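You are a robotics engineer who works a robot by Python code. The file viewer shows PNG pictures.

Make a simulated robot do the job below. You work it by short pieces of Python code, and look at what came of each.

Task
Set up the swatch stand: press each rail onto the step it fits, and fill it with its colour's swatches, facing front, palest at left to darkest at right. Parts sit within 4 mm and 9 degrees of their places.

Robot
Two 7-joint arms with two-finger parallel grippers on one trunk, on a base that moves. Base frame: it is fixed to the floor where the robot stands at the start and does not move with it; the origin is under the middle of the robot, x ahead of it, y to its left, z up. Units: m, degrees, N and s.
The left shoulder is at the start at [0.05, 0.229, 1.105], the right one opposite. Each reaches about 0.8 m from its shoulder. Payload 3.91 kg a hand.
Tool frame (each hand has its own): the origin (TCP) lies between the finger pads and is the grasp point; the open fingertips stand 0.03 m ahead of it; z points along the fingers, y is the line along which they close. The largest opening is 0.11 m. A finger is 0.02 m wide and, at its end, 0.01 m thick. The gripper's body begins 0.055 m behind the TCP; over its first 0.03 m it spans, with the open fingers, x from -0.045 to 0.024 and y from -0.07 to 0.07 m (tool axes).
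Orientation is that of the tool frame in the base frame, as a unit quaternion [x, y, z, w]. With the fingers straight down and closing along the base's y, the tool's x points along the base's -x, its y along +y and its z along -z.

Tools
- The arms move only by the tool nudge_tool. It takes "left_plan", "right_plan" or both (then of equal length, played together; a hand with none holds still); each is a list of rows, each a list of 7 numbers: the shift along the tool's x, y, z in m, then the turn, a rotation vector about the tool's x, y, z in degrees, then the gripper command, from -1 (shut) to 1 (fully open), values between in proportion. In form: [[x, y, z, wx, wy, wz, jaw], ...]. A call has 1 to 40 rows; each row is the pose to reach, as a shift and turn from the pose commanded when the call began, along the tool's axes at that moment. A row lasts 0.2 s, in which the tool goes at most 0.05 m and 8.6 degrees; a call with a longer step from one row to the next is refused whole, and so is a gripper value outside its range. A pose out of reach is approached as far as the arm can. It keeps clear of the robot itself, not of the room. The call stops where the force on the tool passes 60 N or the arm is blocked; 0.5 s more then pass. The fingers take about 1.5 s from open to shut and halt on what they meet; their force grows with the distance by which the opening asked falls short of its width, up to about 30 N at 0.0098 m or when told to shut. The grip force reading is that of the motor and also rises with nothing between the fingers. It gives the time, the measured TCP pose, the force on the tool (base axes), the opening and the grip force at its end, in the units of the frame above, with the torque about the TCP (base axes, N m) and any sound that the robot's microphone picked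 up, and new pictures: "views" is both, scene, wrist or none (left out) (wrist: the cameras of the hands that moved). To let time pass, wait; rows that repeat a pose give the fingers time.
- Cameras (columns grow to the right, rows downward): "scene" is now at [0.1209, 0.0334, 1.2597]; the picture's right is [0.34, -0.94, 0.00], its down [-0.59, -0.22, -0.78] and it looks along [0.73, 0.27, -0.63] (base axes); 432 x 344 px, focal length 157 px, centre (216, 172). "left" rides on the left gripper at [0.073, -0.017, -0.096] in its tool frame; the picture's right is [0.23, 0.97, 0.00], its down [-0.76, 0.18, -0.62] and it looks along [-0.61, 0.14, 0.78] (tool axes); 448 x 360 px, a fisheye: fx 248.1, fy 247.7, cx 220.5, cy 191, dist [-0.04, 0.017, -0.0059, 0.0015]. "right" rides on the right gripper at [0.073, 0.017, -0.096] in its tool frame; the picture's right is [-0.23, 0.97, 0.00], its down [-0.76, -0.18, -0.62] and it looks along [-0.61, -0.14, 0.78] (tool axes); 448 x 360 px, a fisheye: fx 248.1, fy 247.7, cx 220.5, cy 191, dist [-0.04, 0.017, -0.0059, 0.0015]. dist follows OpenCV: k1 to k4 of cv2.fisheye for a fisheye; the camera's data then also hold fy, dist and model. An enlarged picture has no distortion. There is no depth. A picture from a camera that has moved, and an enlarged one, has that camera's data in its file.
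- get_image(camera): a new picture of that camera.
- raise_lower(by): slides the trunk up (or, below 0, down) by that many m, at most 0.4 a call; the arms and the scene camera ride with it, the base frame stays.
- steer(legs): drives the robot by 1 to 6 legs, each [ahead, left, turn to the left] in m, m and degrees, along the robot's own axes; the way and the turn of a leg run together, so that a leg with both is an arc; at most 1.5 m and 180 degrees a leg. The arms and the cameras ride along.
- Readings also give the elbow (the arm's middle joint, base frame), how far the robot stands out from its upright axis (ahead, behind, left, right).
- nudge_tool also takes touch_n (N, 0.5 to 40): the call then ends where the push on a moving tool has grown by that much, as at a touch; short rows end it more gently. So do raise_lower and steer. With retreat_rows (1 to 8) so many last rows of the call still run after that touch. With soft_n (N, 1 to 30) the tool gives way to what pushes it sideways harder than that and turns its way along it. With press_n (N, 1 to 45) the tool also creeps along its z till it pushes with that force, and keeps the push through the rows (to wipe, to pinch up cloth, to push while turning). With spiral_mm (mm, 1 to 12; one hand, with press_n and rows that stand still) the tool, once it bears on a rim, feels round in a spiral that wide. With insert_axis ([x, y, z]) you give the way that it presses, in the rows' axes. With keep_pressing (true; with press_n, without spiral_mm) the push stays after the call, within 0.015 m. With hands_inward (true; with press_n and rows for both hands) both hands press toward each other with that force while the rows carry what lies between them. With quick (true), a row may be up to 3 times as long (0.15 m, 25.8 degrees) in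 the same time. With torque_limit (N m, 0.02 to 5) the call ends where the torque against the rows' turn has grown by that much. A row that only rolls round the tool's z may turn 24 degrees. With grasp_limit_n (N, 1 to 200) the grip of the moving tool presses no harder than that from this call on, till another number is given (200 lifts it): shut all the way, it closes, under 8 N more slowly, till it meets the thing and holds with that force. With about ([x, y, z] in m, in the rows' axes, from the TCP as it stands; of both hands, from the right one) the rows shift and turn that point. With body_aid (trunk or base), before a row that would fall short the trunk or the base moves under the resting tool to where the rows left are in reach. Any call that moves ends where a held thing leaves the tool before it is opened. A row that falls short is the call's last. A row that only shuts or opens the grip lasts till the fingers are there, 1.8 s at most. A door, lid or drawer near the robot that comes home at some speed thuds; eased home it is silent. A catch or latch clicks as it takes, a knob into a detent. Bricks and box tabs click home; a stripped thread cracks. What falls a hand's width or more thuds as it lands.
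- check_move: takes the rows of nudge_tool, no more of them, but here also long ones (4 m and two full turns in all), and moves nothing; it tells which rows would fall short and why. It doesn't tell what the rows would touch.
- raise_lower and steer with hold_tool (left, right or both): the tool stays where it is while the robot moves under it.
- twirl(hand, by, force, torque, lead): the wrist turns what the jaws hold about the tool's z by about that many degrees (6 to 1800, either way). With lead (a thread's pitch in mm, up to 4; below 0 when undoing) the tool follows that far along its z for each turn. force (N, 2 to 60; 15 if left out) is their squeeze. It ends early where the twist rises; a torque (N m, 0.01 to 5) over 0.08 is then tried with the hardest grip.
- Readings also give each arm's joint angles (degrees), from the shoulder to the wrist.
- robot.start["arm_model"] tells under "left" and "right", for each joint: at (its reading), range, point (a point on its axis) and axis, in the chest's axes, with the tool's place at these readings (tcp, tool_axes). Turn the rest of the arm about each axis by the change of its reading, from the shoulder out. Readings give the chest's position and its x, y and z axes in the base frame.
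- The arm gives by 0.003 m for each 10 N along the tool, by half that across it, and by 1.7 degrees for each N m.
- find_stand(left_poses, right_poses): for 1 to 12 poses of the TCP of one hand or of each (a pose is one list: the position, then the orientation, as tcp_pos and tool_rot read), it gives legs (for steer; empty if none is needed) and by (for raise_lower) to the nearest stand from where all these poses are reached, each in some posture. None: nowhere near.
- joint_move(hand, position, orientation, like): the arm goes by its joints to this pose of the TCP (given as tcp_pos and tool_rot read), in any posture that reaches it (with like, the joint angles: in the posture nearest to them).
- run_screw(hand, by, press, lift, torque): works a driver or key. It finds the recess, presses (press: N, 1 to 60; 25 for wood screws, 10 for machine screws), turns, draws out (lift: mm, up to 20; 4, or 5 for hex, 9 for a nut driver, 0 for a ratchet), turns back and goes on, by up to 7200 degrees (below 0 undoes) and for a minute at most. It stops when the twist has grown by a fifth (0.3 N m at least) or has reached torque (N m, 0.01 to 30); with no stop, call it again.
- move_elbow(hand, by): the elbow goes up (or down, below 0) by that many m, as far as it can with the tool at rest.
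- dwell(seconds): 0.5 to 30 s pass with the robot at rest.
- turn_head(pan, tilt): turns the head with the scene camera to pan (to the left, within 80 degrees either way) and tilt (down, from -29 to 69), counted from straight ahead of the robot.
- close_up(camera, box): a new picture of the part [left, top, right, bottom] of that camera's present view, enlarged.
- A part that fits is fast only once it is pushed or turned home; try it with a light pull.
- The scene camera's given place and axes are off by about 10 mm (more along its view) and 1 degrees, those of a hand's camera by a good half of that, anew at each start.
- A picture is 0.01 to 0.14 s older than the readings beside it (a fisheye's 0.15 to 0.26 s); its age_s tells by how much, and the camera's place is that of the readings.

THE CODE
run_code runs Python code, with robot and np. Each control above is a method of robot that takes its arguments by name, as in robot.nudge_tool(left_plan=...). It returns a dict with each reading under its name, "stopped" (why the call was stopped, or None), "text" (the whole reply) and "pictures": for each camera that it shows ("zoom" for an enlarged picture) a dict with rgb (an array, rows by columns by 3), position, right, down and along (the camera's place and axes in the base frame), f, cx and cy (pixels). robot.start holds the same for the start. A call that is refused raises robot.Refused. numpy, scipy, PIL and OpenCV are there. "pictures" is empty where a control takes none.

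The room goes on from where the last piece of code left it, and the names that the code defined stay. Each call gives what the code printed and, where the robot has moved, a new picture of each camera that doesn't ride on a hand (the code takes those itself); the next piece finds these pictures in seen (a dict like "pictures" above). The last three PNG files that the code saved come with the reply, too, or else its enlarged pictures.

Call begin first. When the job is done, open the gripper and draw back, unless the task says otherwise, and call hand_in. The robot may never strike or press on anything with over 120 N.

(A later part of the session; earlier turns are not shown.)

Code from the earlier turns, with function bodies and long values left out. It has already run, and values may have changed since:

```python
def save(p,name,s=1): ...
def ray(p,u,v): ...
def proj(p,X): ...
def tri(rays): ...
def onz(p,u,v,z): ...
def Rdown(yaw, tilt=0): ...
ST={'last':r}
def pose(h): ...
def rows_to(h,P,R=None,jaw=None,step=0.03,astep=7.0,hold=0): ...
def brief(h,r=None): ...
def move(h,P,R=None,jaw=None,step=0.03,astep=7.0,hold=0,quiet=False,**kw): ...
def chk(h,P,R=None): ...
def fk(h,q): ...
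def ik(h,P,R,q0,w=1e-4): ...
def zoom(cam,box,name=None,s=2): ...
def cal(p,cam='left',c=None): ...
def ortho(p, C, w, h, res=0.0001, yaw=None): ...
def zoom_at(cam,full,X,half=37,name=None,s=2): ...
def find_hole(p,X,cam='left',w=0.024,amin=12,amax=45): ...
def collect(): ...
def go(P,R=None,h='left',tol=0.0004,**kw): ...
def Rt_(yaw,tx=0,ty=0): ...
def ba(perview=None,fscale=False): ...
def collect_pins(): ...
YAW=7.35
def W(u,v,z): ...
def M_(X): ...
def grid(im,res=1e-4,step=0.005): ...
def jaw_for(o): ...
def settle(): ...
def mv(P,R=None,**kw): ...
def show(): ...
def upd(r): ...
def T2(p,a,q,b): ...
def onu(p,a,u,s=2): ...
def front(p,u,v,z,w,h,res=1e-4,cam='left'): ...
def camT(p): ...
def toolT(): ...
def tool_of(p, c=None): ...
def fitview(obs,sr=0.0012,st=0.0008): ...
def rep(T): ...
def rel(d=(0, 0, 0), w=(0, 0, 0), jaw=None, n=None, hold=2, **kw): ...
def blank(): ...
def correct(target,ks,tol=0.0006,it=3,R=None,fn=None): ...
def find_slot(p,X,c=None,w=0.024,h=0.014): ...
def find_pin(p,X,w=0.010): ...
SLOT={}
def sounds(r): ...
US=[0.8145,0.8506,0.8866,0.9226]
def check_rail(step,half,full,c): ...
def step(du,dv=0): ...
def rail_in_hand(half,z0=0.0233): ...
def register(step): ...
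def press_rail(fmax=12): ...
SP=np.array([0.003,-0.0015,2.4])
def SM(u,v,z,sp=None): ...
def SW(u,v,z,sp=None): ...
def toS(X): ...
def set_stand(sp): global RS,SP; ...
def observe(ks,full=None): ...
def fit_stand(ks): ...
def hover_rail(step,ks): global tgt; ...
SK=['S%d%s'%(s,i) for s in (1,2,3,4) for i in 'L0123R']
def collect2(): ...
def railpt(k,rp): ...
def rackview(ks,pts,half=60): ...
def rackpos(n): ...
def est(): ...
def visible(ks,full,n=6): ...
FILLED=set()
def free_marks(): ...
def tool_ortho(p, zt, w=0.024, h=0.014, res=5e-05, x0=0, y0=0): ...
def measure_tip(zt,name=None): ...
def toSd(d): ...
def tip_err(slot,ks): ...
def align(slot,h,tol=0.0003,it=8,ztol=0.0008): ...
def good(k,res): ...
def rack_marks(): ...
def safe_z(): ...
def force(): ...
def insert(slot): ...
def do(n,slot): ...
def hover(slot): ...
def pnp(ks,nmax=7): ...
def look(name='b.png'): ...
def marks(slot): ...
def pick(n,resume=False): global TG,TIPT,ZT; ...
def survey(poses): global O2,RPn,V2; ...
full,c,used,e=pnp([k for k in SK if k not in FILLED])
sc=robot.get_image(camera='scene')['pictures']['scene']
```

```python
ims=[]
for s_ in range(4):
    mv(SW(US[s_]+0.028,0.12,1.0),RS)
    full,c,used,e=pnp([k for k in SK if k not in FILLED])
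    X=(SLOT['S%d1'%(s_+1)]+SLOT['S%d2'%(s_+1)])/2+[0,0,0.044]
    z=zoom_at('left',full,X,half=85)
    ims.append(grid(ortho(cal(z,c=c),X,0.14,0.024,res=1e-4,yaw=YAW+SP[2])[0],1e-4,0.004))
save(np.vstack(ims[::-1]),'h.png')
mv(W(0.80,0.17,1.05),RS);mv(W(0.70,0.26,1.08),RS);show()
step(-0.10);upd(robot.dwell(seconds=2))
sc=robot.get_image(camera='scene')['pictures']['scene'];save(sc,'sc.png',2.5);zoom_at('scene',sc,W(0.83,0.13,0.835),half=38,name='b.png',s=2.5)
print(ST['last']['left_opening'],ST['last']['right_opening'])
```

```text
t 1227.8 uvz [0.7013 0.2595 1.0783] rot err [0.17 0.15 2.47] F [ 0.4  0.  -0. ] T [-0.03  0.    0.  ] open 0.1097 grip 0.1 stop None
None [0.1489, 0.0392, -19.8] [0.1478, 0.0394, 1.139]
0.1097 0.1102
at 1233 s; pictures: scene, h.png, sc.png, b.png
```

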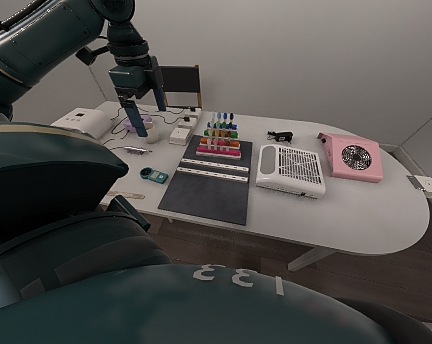

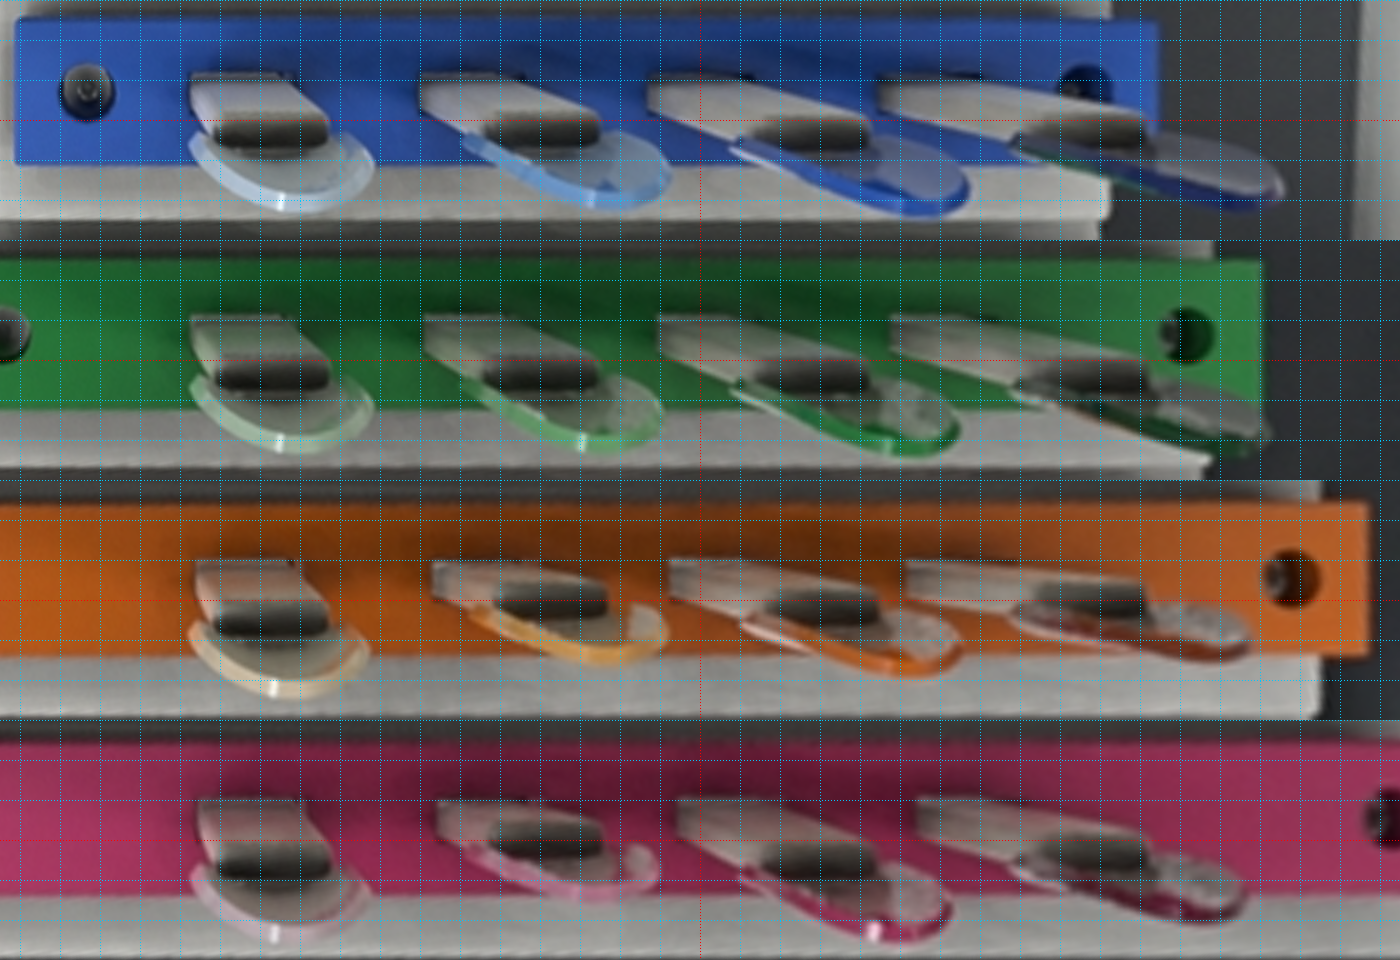

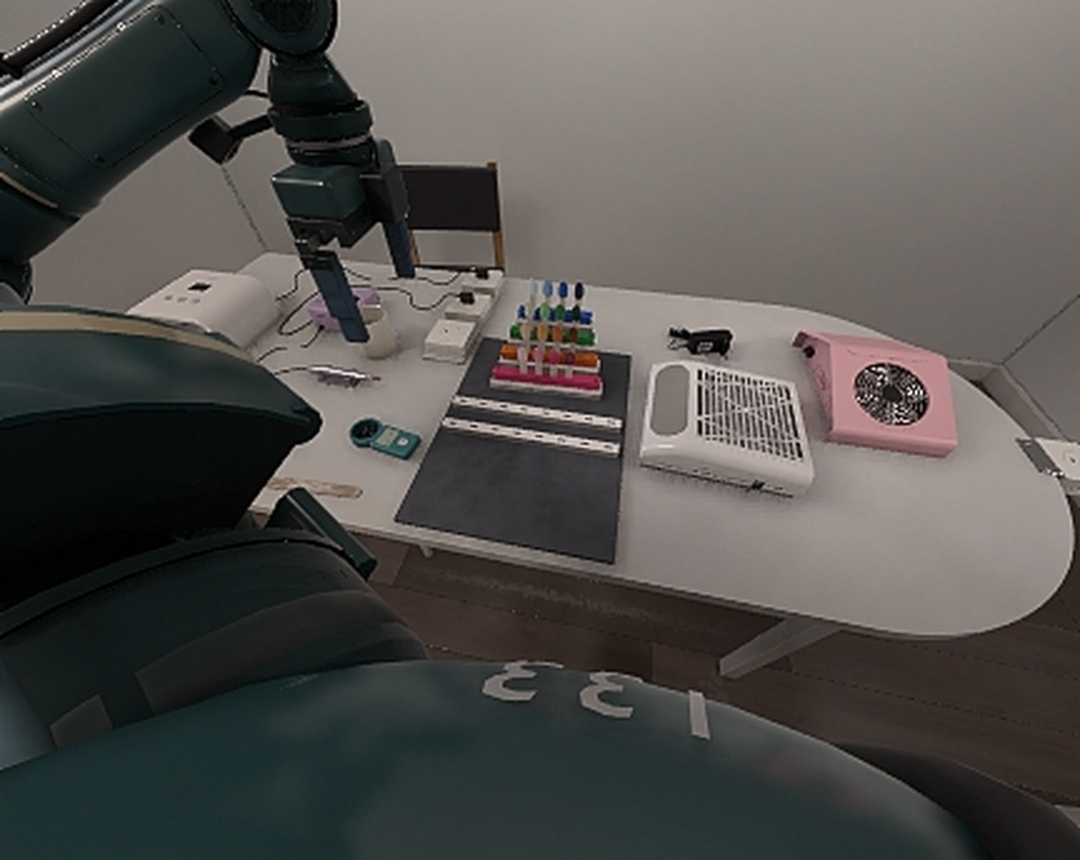

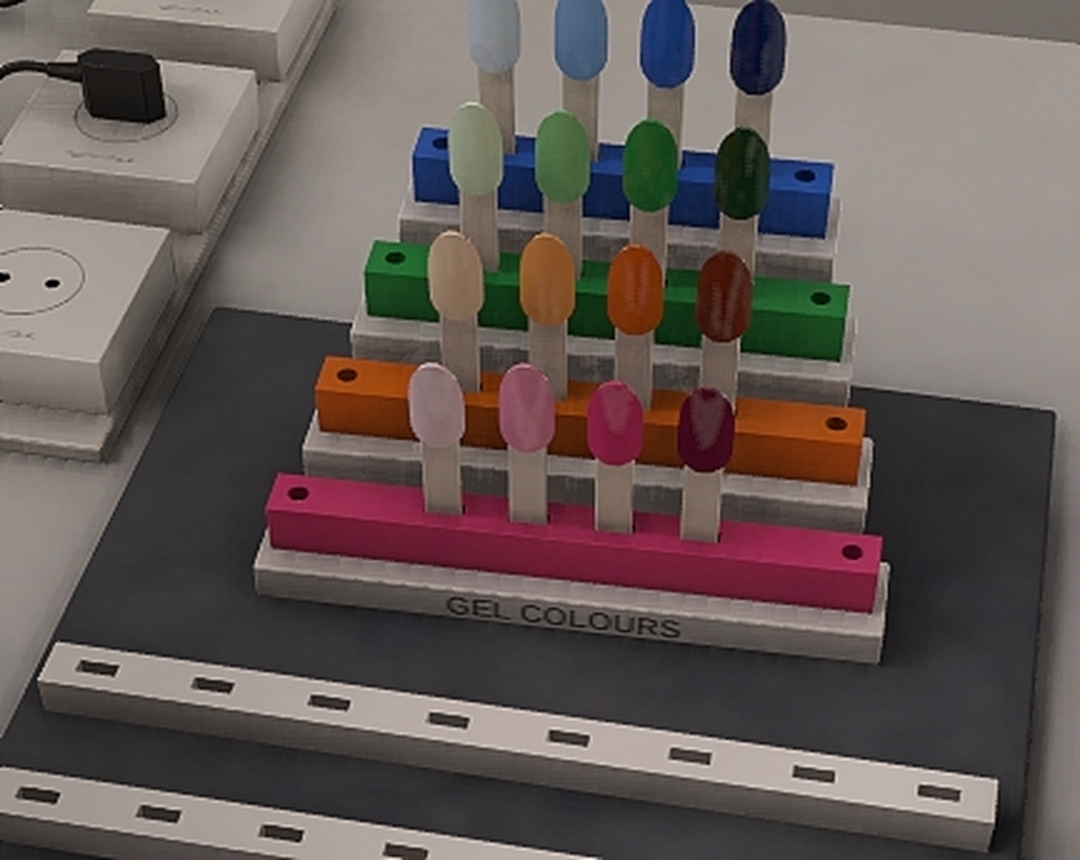

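Request:
hand_in()

```text
Handed in.
```

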